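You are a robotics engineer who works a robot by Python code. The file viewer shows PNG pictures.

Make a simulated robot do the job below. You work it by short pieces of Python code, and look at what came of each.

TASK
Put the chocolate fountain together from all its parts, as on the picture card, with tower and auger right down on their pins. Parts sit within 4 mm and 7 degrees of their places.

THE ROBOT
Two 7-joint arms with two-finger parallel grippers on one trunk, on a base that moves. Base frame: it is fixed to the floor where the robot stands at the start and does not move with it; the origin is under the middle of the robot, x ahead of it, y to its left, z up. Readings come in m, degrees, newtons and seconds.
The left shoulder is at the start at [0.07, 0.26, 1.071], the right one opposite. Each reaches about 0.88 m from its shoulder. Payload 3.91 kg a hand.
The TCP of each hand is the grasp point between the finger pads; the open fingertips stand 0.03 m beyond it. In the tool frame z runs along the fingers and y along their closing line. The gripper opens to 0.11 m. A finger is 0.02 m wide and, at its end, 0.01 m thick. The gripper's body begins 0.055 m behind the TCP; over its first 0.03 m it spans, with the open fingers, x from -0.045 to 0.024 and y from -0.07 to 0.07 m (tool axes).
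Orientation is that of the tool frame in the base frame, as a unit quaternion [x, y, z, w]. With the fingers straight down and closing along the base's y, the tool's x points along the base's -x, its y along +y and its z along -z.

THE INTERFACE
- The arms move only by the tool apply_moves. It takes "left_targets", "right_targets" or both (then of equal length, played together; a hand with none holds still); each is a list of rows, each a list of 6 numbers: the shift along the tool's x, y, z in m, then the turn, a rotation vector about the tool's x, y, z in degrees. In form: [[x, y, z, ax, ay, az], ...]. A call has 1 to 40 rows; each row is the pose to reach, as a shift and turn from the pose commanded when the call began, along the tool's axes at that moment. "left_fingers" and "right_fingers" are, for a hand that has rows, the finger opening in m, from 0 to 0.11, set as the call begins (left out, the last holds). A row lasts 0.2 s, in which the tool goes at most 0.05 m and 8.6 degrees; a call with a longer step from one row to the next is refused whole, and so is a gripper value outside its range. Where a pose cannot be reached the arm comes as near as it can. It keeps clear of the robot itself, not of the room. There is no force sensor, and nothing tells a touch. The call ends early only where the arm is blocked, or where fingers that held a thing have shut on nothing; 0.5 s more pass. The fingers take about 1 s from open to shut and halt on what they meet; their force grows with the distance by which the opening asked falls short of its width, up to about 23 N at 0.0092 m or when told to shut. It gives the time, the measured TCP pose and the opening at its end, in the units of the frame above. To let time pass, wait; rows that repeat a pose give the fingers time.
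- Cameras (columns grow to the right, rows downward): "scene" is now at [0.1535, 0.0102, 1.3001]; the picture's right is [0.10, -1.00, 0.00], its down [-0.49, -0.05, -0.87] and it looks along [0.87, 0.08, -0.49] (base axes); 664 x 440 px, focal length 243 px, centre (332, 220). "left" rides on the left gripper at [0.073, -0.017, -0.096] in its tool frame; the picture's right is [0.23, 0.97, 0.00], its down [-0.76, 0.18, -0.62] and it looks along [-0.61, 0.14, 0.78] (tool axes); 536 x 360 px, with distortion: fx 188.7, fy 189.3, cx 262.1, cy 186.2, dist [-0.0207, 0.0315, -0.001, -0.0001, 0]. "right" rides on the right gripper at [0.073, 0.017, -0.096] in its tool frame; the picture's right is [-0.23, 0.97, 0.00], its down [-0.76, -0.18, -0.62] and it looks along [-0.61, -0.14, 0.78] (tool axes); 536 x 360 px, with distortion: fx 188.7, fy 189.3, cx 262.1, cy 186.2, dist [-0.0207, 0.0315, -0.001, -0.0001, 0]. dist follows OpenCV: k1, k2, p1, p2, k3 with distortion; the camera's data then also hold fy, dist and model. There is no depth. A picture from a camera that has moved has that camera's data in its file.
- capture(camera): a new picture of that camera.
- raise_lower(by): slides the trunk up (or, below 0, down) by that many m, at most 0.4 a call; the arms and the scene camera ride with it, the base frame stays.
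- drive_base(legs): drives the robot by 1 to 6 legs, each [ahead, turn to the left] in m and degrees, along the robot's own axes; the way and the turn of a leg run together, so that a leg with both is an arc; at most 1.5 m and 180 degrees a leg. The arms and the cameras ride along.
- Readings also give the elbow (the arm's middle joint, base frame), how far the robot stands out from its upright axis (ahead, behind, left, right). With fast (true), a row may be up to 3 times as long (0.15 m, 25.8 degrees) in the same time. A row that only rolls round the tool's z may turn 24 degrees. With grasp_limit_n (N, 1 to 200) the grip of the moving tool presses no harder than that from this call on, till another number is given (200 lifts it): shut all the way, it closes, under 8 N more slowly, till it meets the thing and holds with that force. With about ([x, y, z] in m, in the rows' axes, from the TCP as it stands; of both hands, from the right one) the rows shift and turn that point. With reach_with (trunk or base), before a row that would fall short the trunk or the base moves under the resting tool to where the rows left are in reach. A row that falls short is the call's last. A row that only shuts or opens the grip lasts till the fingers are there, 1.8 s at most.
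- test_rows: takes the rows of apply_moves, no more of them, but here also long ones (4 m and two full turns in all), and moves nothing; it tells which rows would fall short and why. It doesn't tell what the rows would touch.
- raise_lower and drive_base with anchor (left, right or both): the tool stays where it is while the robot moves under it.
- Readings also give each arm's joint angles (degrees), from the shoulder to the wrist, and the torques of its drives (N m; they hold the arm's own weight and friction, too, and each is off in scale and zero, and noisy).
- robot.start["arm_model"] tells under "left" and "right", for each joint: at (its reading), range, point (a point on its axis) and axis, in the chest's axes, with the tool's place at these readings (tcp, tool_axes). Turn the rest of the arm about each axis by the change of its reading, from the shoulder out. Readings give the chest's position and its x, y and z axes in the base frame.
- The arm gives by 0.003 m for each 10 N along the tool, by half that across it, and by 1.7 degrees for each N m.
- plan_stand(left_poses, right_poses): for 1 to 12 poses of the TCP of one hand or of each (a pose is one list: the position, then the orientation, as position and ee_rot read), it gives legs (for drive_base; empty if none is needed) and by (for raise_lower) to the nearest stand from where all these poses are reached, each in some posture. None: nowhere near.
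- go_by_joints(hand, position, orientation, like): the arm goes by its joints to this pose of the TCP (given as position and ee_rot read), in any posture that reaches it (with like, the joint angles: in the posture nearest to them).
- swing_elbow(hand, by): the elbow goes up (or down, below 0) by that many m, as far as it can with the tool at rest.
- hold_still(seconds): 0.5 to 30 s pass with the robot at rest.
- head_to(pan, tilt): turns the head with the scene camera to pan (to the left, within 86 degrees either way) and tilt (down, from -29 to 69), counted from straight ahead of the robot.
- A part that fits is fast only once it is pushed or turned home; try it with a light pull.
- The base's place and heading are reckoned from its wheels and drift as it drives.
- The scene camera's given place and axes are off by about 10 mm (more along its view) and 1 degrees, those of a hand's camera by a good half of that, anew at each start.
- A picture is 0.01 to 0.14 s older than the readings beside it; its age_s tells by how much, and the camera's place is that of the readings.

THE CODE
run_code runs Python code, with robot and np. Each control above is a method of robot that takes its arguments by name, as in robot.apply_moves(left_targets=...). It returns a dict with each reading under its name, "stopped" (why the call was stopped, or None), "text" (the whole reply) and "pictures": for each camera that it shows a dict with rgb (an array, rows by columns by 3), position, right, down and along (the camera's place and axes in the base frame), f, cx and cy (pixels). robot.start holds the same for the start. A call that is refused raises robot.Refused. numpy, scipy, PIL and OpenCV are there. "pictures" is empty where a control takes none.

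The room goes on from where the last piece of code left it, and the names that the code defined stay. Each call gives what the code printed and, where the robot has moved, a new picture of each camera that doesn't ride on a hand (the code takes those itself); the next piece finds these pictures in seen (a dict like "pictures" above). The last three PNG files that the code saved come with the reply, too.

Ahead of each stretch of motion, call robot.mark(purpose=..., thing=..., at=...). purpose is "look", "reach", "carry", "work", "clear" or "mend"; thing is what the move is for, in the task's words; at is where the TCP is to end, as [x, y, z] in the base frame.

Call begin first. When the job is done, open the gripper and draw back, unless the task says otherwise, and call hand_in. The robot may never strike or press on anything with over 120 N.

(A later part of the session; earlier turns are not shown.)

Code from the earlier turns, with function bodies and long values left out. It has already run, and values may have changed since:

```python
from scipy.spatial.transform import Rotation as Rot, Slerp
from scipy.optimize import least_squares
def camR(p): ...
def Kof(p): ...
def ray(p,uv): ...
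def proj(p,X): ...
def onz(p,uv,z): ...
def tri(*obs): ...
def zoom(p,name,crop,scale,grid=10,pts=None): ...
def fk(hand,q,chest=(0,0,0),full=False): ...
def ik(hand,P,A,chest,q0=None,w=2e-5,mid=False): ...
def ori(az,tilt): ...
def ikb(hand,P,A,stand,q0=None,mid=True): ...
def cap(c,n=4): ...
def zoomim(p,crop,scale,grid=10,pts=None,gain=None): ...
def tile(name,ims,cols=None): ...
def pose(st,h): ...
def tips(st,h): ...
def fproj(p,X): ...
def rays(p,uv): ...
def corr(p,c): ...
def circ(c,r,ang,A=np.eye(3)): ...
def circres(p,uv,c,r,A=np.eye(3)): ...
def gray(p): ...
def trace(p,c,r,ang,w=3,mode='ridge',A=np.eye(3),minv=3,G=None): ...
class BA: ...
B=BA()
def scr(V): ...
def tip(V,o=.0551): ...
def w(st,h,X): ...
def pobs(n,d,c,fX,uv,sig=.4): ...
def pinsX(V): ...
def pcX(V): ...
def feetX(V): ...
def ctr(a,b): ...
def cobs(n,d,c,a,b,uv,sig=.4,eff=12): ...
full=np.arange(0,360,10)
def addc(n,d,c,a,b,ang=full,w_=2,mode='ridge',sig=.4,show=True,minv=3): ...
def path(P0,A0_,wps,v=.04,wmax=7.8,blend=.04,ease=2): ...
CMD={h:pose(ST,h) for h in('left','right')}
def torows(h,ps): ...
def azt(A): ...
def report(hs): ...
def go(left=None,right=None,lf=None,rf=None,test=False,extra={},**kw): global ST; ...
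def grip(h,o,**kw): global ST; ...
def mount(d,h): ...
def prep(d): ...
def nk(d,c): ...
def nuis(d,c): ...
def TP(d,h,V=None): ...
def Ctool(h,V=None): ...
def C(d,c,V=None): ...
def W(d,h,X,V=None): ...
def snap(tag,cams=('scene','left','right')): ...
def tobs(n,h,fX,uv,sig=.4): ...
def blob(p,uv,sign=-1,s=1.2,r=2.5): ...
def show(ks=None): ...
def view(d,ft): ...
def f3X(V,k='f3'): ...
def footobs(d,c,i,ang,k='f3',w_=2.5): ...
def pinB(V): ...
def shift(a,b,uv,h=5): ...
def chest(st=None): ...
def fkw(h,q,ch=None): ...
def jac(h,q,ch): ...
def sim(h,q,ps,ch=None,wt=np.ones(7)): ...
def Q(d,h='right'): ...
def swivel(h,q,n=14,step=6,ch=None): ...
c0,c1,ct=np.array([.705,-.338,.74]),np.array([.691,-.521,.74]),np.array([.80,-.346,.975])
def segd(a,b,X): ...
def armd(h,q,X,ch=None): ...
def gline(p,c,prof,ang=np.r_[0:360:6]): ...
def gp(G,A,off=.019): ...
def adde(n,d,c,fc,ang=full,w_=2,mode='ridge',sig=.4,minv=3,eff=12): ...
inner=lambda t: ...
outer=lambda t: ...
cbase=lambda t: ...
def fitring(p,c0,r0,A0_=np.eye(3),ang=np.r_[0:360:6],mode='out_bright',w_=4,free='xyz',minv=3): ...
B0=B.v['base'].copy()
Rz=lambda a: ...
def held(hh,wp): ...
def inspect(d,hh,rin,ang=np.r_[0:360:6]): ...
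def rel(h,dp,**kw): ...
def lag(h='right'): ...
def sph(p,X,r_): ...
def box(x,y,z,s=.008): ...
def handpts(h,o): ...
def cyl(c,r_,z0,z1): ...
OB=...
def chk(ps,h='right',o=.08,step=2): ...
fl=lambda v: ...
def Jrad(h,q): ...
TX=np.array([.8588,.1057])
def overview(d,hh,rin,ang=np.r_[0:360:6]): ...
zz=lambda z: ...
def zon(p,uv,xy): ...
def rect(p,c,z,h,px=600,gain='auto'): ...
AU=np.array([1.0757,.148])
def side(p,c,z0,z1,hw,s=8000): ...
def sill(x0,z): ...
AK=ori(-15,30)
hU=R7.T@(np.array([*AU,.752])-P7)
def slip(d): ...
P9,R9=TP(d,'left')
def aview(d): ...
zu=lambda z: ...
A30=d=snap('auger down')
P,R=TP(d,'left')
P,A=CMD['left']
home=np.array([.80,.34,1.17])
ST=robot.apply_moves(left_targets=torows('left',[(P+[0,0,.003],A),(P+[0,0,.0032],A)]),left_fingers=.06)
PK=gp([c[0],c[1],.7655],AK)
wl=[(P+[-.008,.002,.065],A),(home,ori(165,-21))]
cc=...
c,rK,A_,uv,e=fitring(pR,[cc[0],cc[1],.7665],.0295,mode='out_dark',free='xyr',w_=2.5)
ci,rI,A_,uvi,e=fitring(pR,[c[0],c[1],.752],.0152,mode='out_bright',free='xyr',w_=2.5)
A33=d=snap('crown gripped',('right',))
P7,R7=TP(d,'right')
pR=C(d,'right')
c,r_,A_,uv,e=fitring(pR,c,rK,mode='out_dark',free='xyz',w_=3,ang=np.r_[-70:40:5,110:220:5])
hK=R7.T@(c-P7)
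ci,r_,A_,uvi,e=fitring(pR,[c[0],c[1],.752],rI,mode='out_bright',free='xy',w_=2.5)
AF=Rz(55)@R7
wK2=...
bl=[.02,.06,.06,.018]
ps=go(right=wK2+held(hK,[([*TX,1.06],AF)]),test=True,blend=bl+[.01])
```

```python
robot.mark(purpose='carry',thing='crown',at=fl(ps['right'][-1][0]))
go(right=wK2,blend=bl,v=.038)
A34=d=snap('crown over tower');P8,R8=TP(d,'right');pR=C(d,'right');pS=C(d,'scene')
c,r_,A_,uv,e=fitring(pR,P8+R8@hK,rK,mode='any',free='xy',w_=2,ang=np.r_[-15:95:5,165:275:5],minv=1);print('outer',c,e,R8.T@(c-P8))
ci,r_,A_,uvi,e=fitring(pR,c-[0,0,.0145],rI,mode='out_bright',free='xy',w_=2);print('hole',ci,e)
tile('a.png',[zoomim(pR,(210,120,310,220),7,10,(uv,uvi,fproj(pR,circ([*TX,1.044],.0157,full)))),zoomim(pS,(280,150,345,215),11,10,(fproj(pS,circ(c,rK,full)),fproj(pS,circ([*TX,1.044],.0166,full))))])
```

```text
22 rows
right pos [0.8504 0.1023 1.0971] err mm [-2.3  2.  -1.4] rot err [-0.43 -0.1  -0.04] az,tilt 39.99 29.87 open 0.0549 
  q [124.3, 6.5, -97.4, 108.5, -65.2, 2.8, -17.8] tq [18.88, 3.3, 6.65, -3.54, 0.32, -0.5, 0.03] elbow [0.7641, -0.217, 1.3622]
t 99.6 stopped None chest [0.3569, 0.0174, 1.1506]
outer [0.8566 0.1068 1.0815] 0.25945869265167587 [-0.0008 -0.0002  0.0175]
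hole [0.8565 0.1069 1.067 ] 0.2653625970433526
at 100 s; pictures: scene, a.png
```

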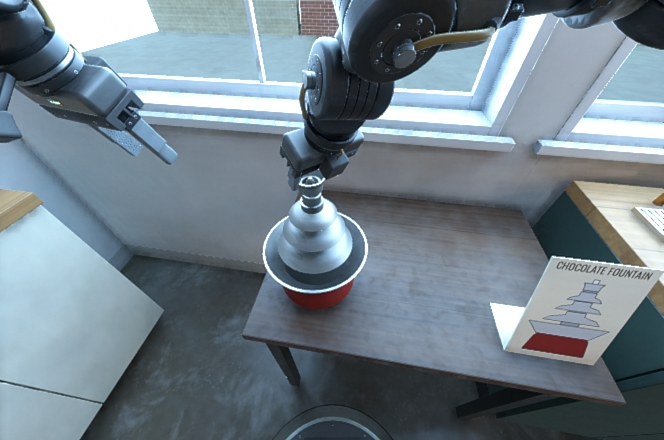

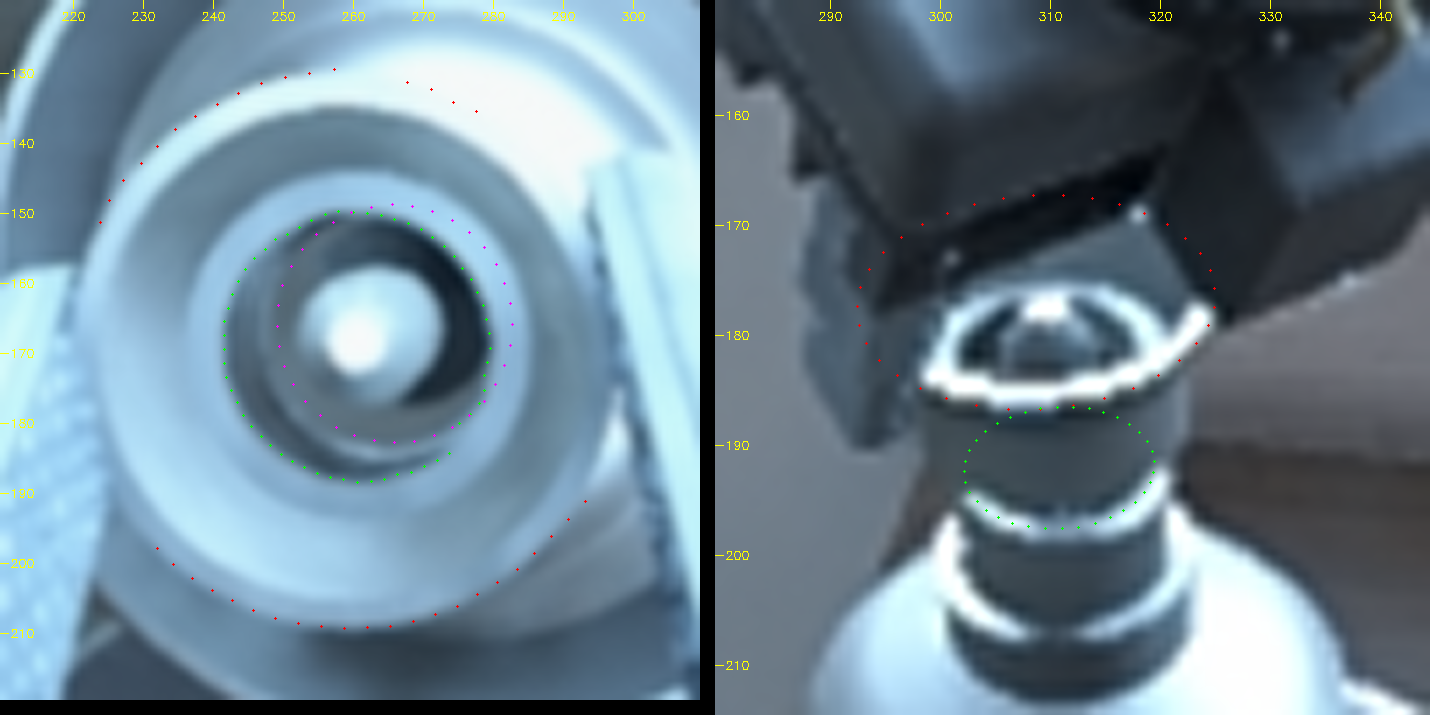

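```python
CMD['right']=(P8,R8);P=P8;dx=np.array([.0024,-.0013,0])
go(right=[(zz(1.077),AF),(zz(1.064),AF)],v=.007,blend=.002)
if lag()<.003:
    go(right=[(zz(1.0575),AF)],v=.006)
A35=d=snap('crown down');P9,R9=TP(d,'right');pR=C(d,'right');pS=C(d,'scene')
c5,r_,A_,uv,e=fitring(pR,P9+R9@hK,rK,mode='any',free='xyz',w_=2,ang=np.r_[-15:95:5,165:275:5],minv=1);print('outer',c5,e,R9.T@(c5-P9))
ci,r_,A_,uvi,e=fitring(pR,c5-[0,0,.0145],rI,mode='out_bright',free='xy',w_=2);print('hole',ci,e)
tile('a.png',[zoomim(pR,(210,120,310,220),7,10,(uv,uvi)),zoomim(pS,(280,150,345,215),11,10)])
```

```text
5 rows
right pos [0.8542 0.0993 1.0804] err mm [ 1.3 -1.   0.8] rot err [ 0.04 -0.08  0.1 ] az,tilt 40.12 30.15 open 0.0549 
  q [122.4, 6.8, -98.2, 109.3, -64.4, 0.4, -17.7] tq [19.72, 3.51, 6.56, -3.34, 0.12, -0.65, 0.03] elbow [0.7724, -0.2204, 1.3506]
t 100.9 stopped None chest [0.3571, 0.0173, 1.1505]
3 rows
right pos [0.8531 0.0989 1.075 ] err mm [ 0.2 -1.4  1.9] rot err [-0.   -0.21 -0.04] az,tilt 39.98 30.23 open 0.0549 
  q [121.8, 6.7, -98.5, 109.8, -64.3, -0.6, -17.4] tq [18.66, 2.45, 5.85, -2.83, 0.24, -0.06, 0.06] elbow [0.7761, -0.2155, 1.3469]
t 101.9 stopped None chest [0.3568, 0.0174, 1.1506]
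outer [0.8596 0.1054 1.0593] 0.23831519622293926 [-0.0009 -0.0002  0.0177]
hole [0.8593 0.1056 1.0448] 0.2828786286512534
at 102 s; pictures: scene, a.png
```

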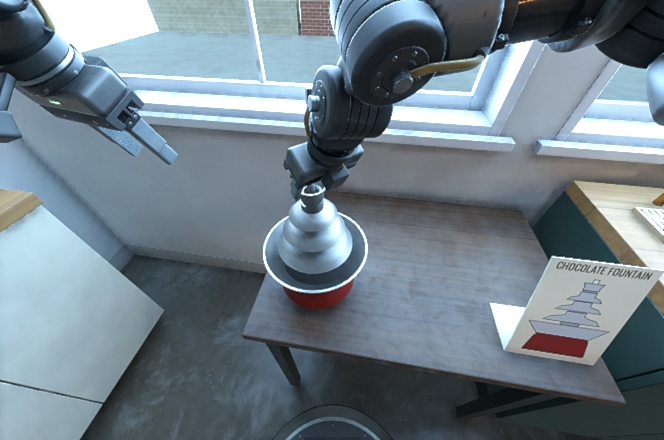

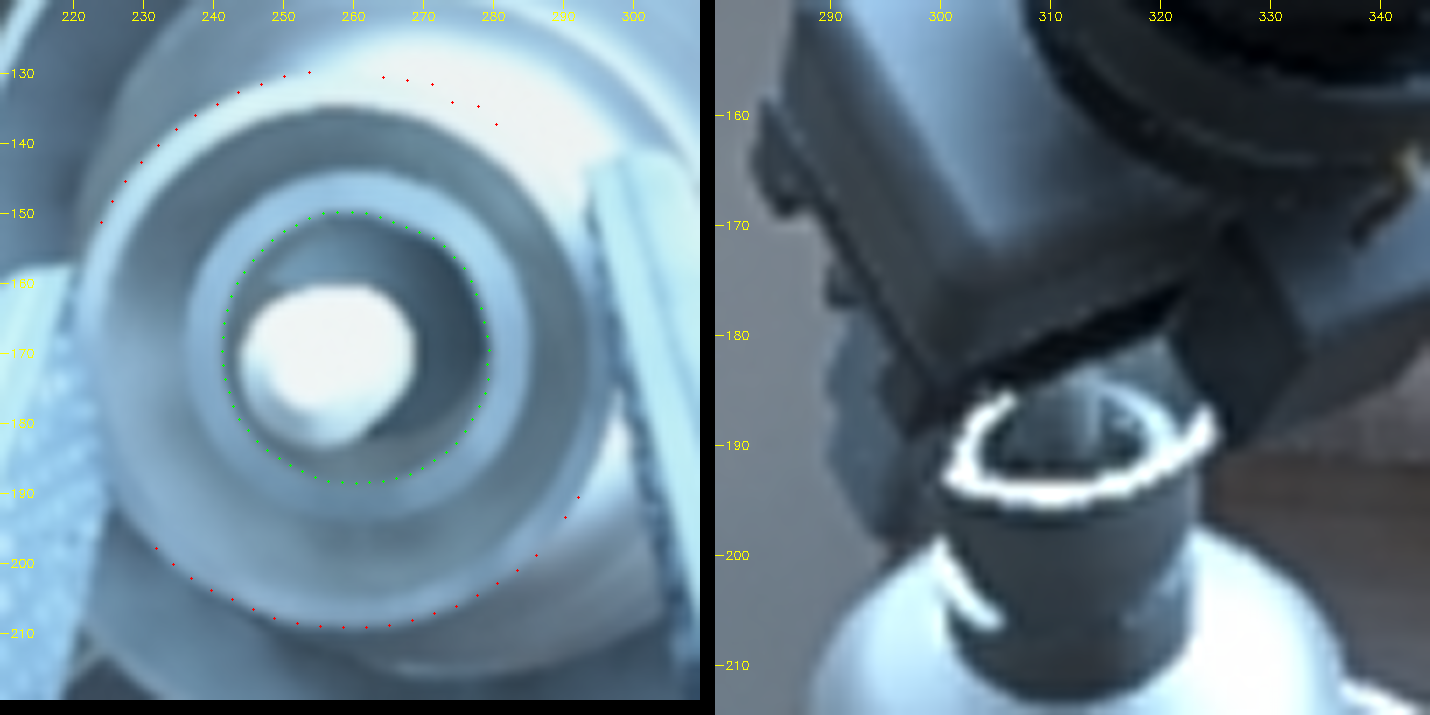

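```python
P,A=CMD['right'];homeR=np.array([.80,-.12,1.18])
robot.mark(purpose='clear',thing='crown',at=fl(homeR))
grip('right',.09)
A36=snap('crown released',('right',))
wr=[(P-.075*A[:,2],A),(homeR,A)]
ps=go(right=wr,test=True,blend=.03,v=.035);chk(ps,o=.09)
assert 'every row' in robot.test_rows(right_targets=torows('right',ps['right']))['text']
go(right=wr,blend=.03,v=.035)
A37=d=snap('final');pS,pL,pR=[C(d,k) for k in('scene','left','right')]
fprof=[(.0283,1.0595),(.051,.9905),(.069,.946),(.086,.897)]
o=[]
for p,h in((pS,75),(pL,130),(pR,130)):
    m=fproj(p,[*TX,.96])[0].astype(int);print(m)
    m=np.clip(m,[0,0],[536,360]);o.append(zoomim(p,(m[0]-h,m[1]-h,m[0]+h,m[1]+h),350/h,0,gline(p,TX,fprof,full)))
o.append(zoomim(C(A36,'right'),(160,70,360,270),3.5,0))
tile('a.png',o,2)
print('card',[fproj(pS,X).round(1) for X in(c0,c1,ct)])
tile('b.png',[zoomim(pS,(240,160,664,380),3.4,0,(fproj(pS,np.array([c0,c1,ct])),fproj(pS,circ([*B0,.882],.123,full))))])
```

```text
right pos [0.8533 0.0993 1.073 ] err mm [ 0.4 -1.  -0.1] rot err [-0.04 -0.11 -0.03] az,tilt 39.99 30.12 open 0.09 
  q [121.7, 6.6, -98.6, 109.8, -64.3, -0.7, -17.4] tq [20.1, 3.46, 6.9, -3.03, 0.32, -0.46, 0.0] elbow [0.7782, -0.2132, 1.3478]
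t 102.9 stopped None chest [0.3571, 0.0173, 1.1505]
10 rows: every row is in reach
[0.838 0.087 1.107] [126.   8. -96. 112. -66.   4. -15.] card 0.373/0.301 fount 0.038/0.165 sill 0.337/0.406
[0.821 0.046 1.144] [130.  15. -93. 118. -68.   9. -14.] card 0.354/0.308 fount 0.061/0.218 sill 0.362/0.422
[ 0.813 -0.018  1.158] [133.  25. -91. 125. -69.  12. -16.] card 0.312/0.307 fount 0.102/0.263 sill 0.369/0.434
[ 0.805 -0.082  1.172] [136.  36. -91. 130. -70.  17. -20.] card 0.278/0.308 fount 0.156/0.314 sill 0.372/0.441
[ 0.8  -0.12  1.18] [138.  42. -90. 132. -72.  21. -24.] card 0.257/0.310 fount 0.192/0.346 sill 0.374/0.443
10 rows
right pos [ 0.799  -0.1213  1.181 ] err mm [-1.  -1.3  1. ] rot err [-0.   -0.21 -0.04] az,tilt 39.98 30.23 open 0.09 
  q [137.8, 42.4, -90.8, 132.2, -71.6, 20.8, -24.5] tq [13.98, -4.94, 5.34, -4.84, 0.38, -0.34, 0.05] elbow [0.6764, -0.4452, 1.3729]
t 105.5 stopped None chest [0.3561, 0.0183, 1.1499]
[313 221]
[130  82]
[180  73]
card [array([[502.1, 349.6]]), array([[591.3, 364.6]]), array([[551. , 255.1]])]
at 105 s; pictures: scene, a.png, b.png
```

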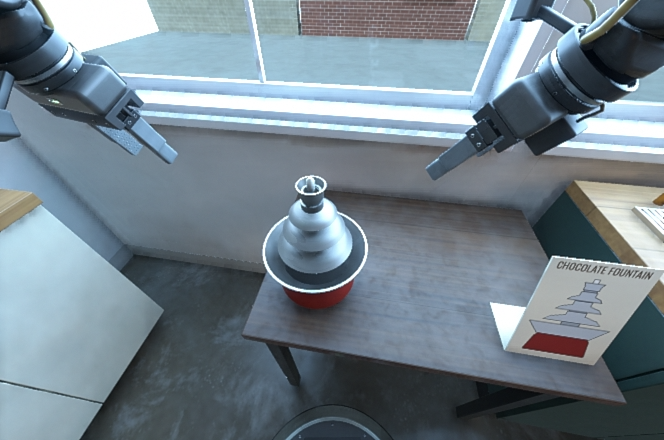

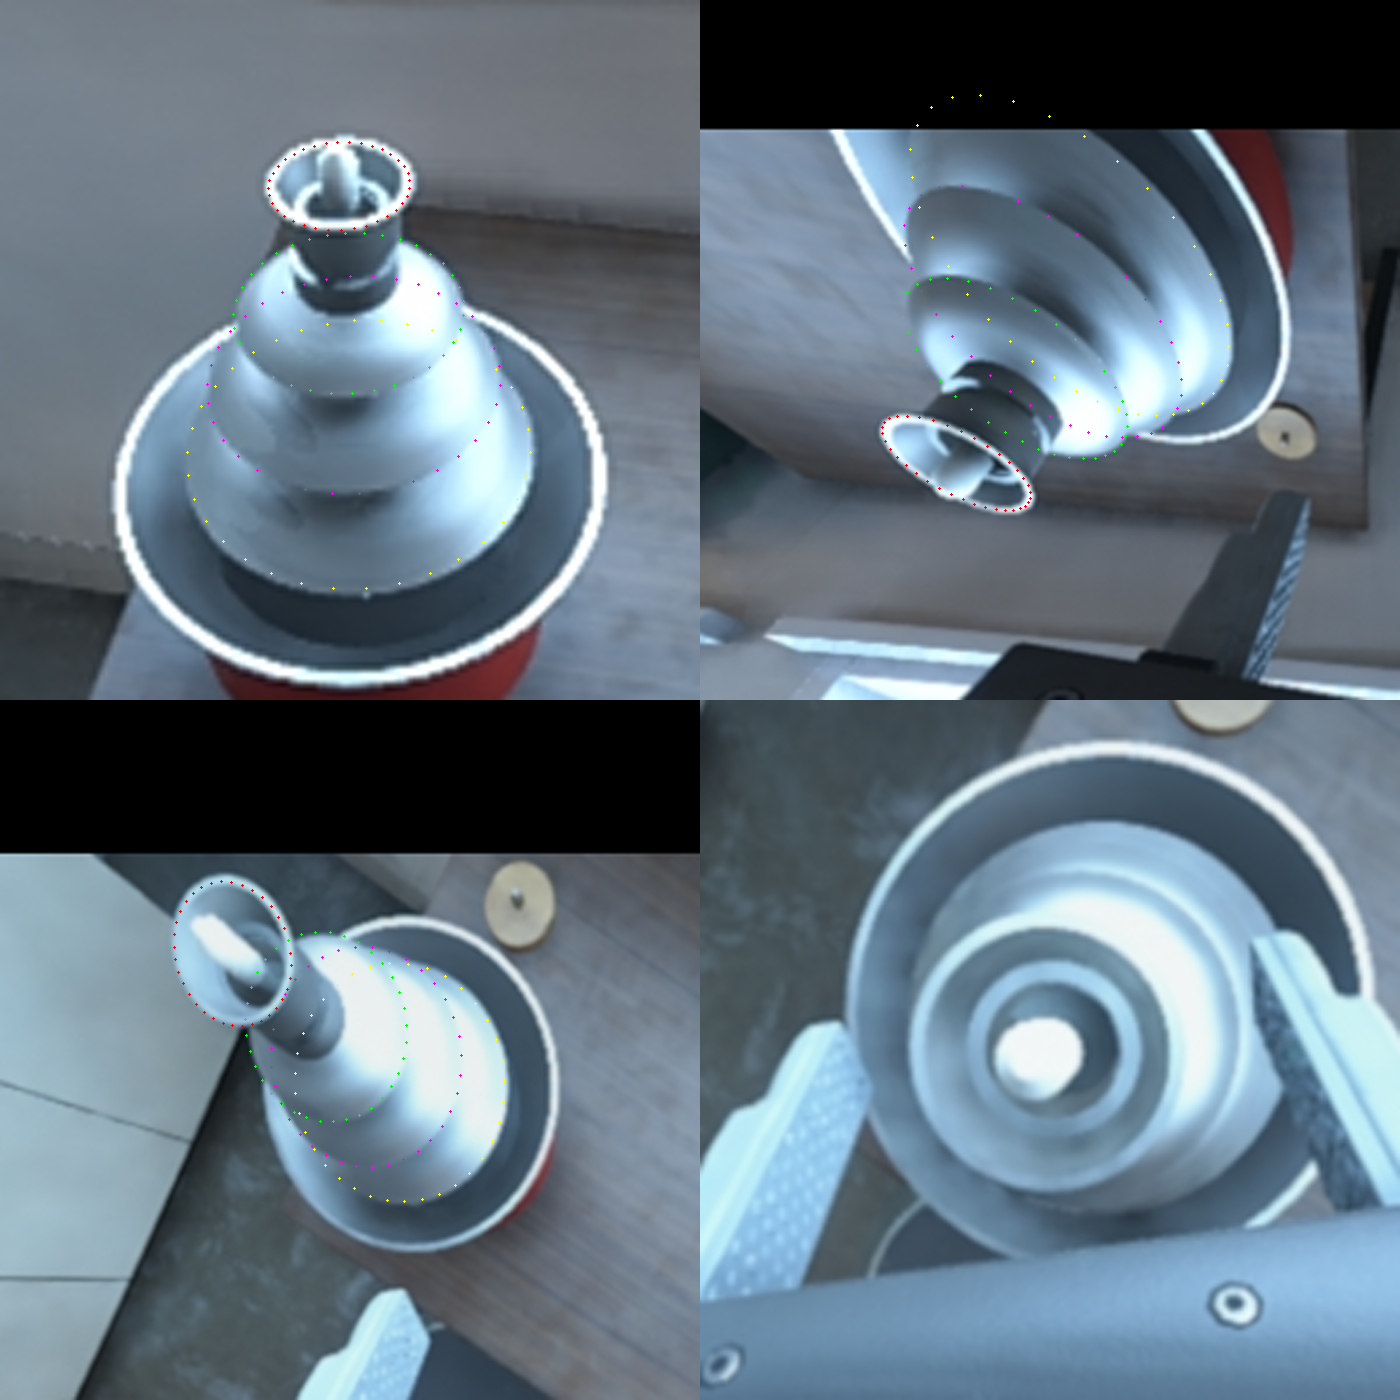

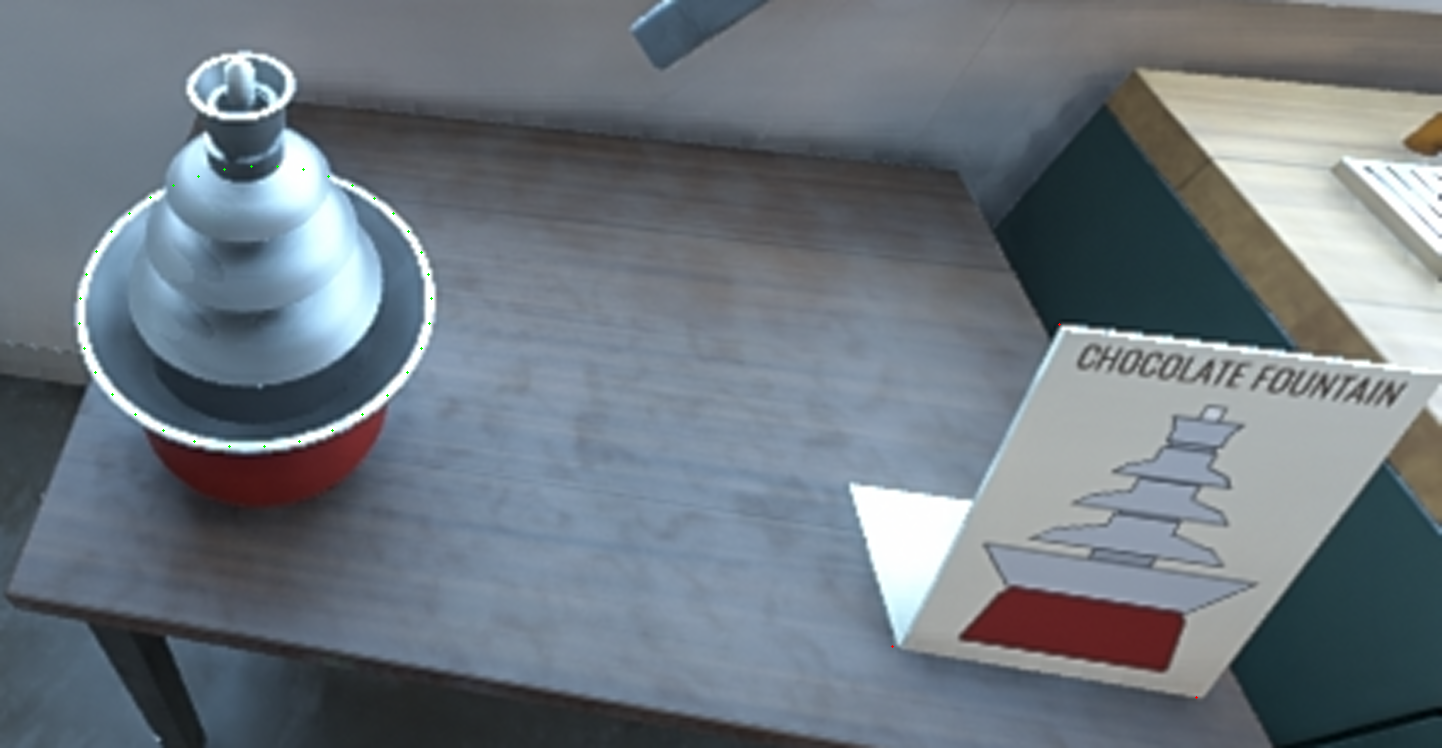

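```python
ck,_,Ak,uv,e=fitring(pL,[*TX,1.0595],.028,mode='ridge',free='xyzab',w_=2);uvs=[(p,trace(p,[*TX,1.0595],.028,full,2,'ridge')) for p in(pS,pL,pR)]
s=least_squares(lambda x:np.concatenate([circres(p,u,x[:3],x[5],Rot.from_rotvec([x[3],x[4],0]).as_matrix()) for p,u in uvs]),[*TX,1.0595,0,0,.028],loss='soft_l1',f_scale=.3,x_scale='jac')
print('crown',s.x[:3],'tilt deg',np.degrees(np.hypot(*s.x[3:5])),'bowl axis',B.v['base'])
o=[]
for p in(pS,pL,pR):
    m=fproj(p,[*TX,1.066])[0].astype(int);o.append(zoomim(p,(m[0]-25,m[1]-25,m[0]+25,m[1]+25),9,10,gline(p,TX,[(.008,1.0705),(.003,1.078)],np.r_[0:360:20])))
tile('a.png',o)
print('stand',onz(pR,(193,19.5),.752))
```

```text
crown [0.8599 0.1057 1.0598] tilt deg 0.13342347978563157 bowl axis [0.8593 0.1054]
stand [1.0149 0.271  0.752 ]
at 105 s; pictures: a.png
```

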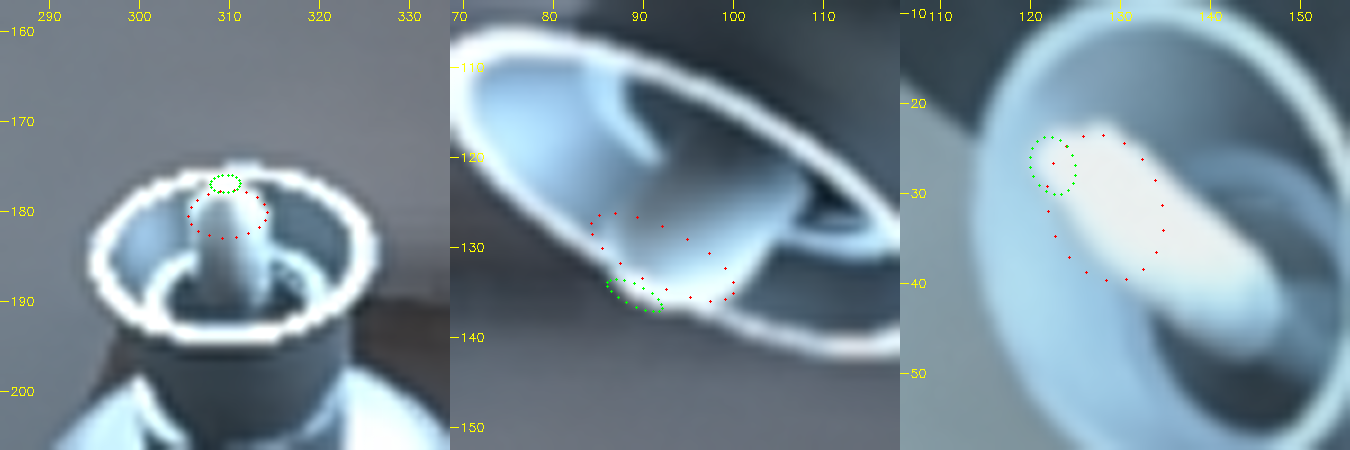

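```python
print('stand now',onz(pR,(242.6,19.0),.752),'before',AU)
tile('a.png',[zoomim(pR,(210,0,280,55),8,10,gline(pR,AU,[(.035,.752)],full))])
```

```text
stand now [1.0746 0.1482 0.752 ] before [1.0757 0.148 ]
at 105 s; pictures: a.png
```

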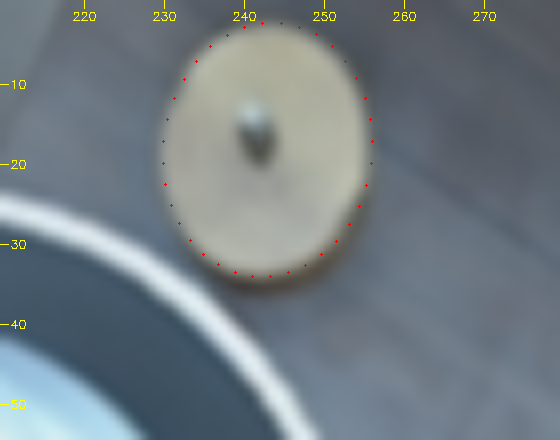

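Request:
hand_in()

```text
Handed in.
```

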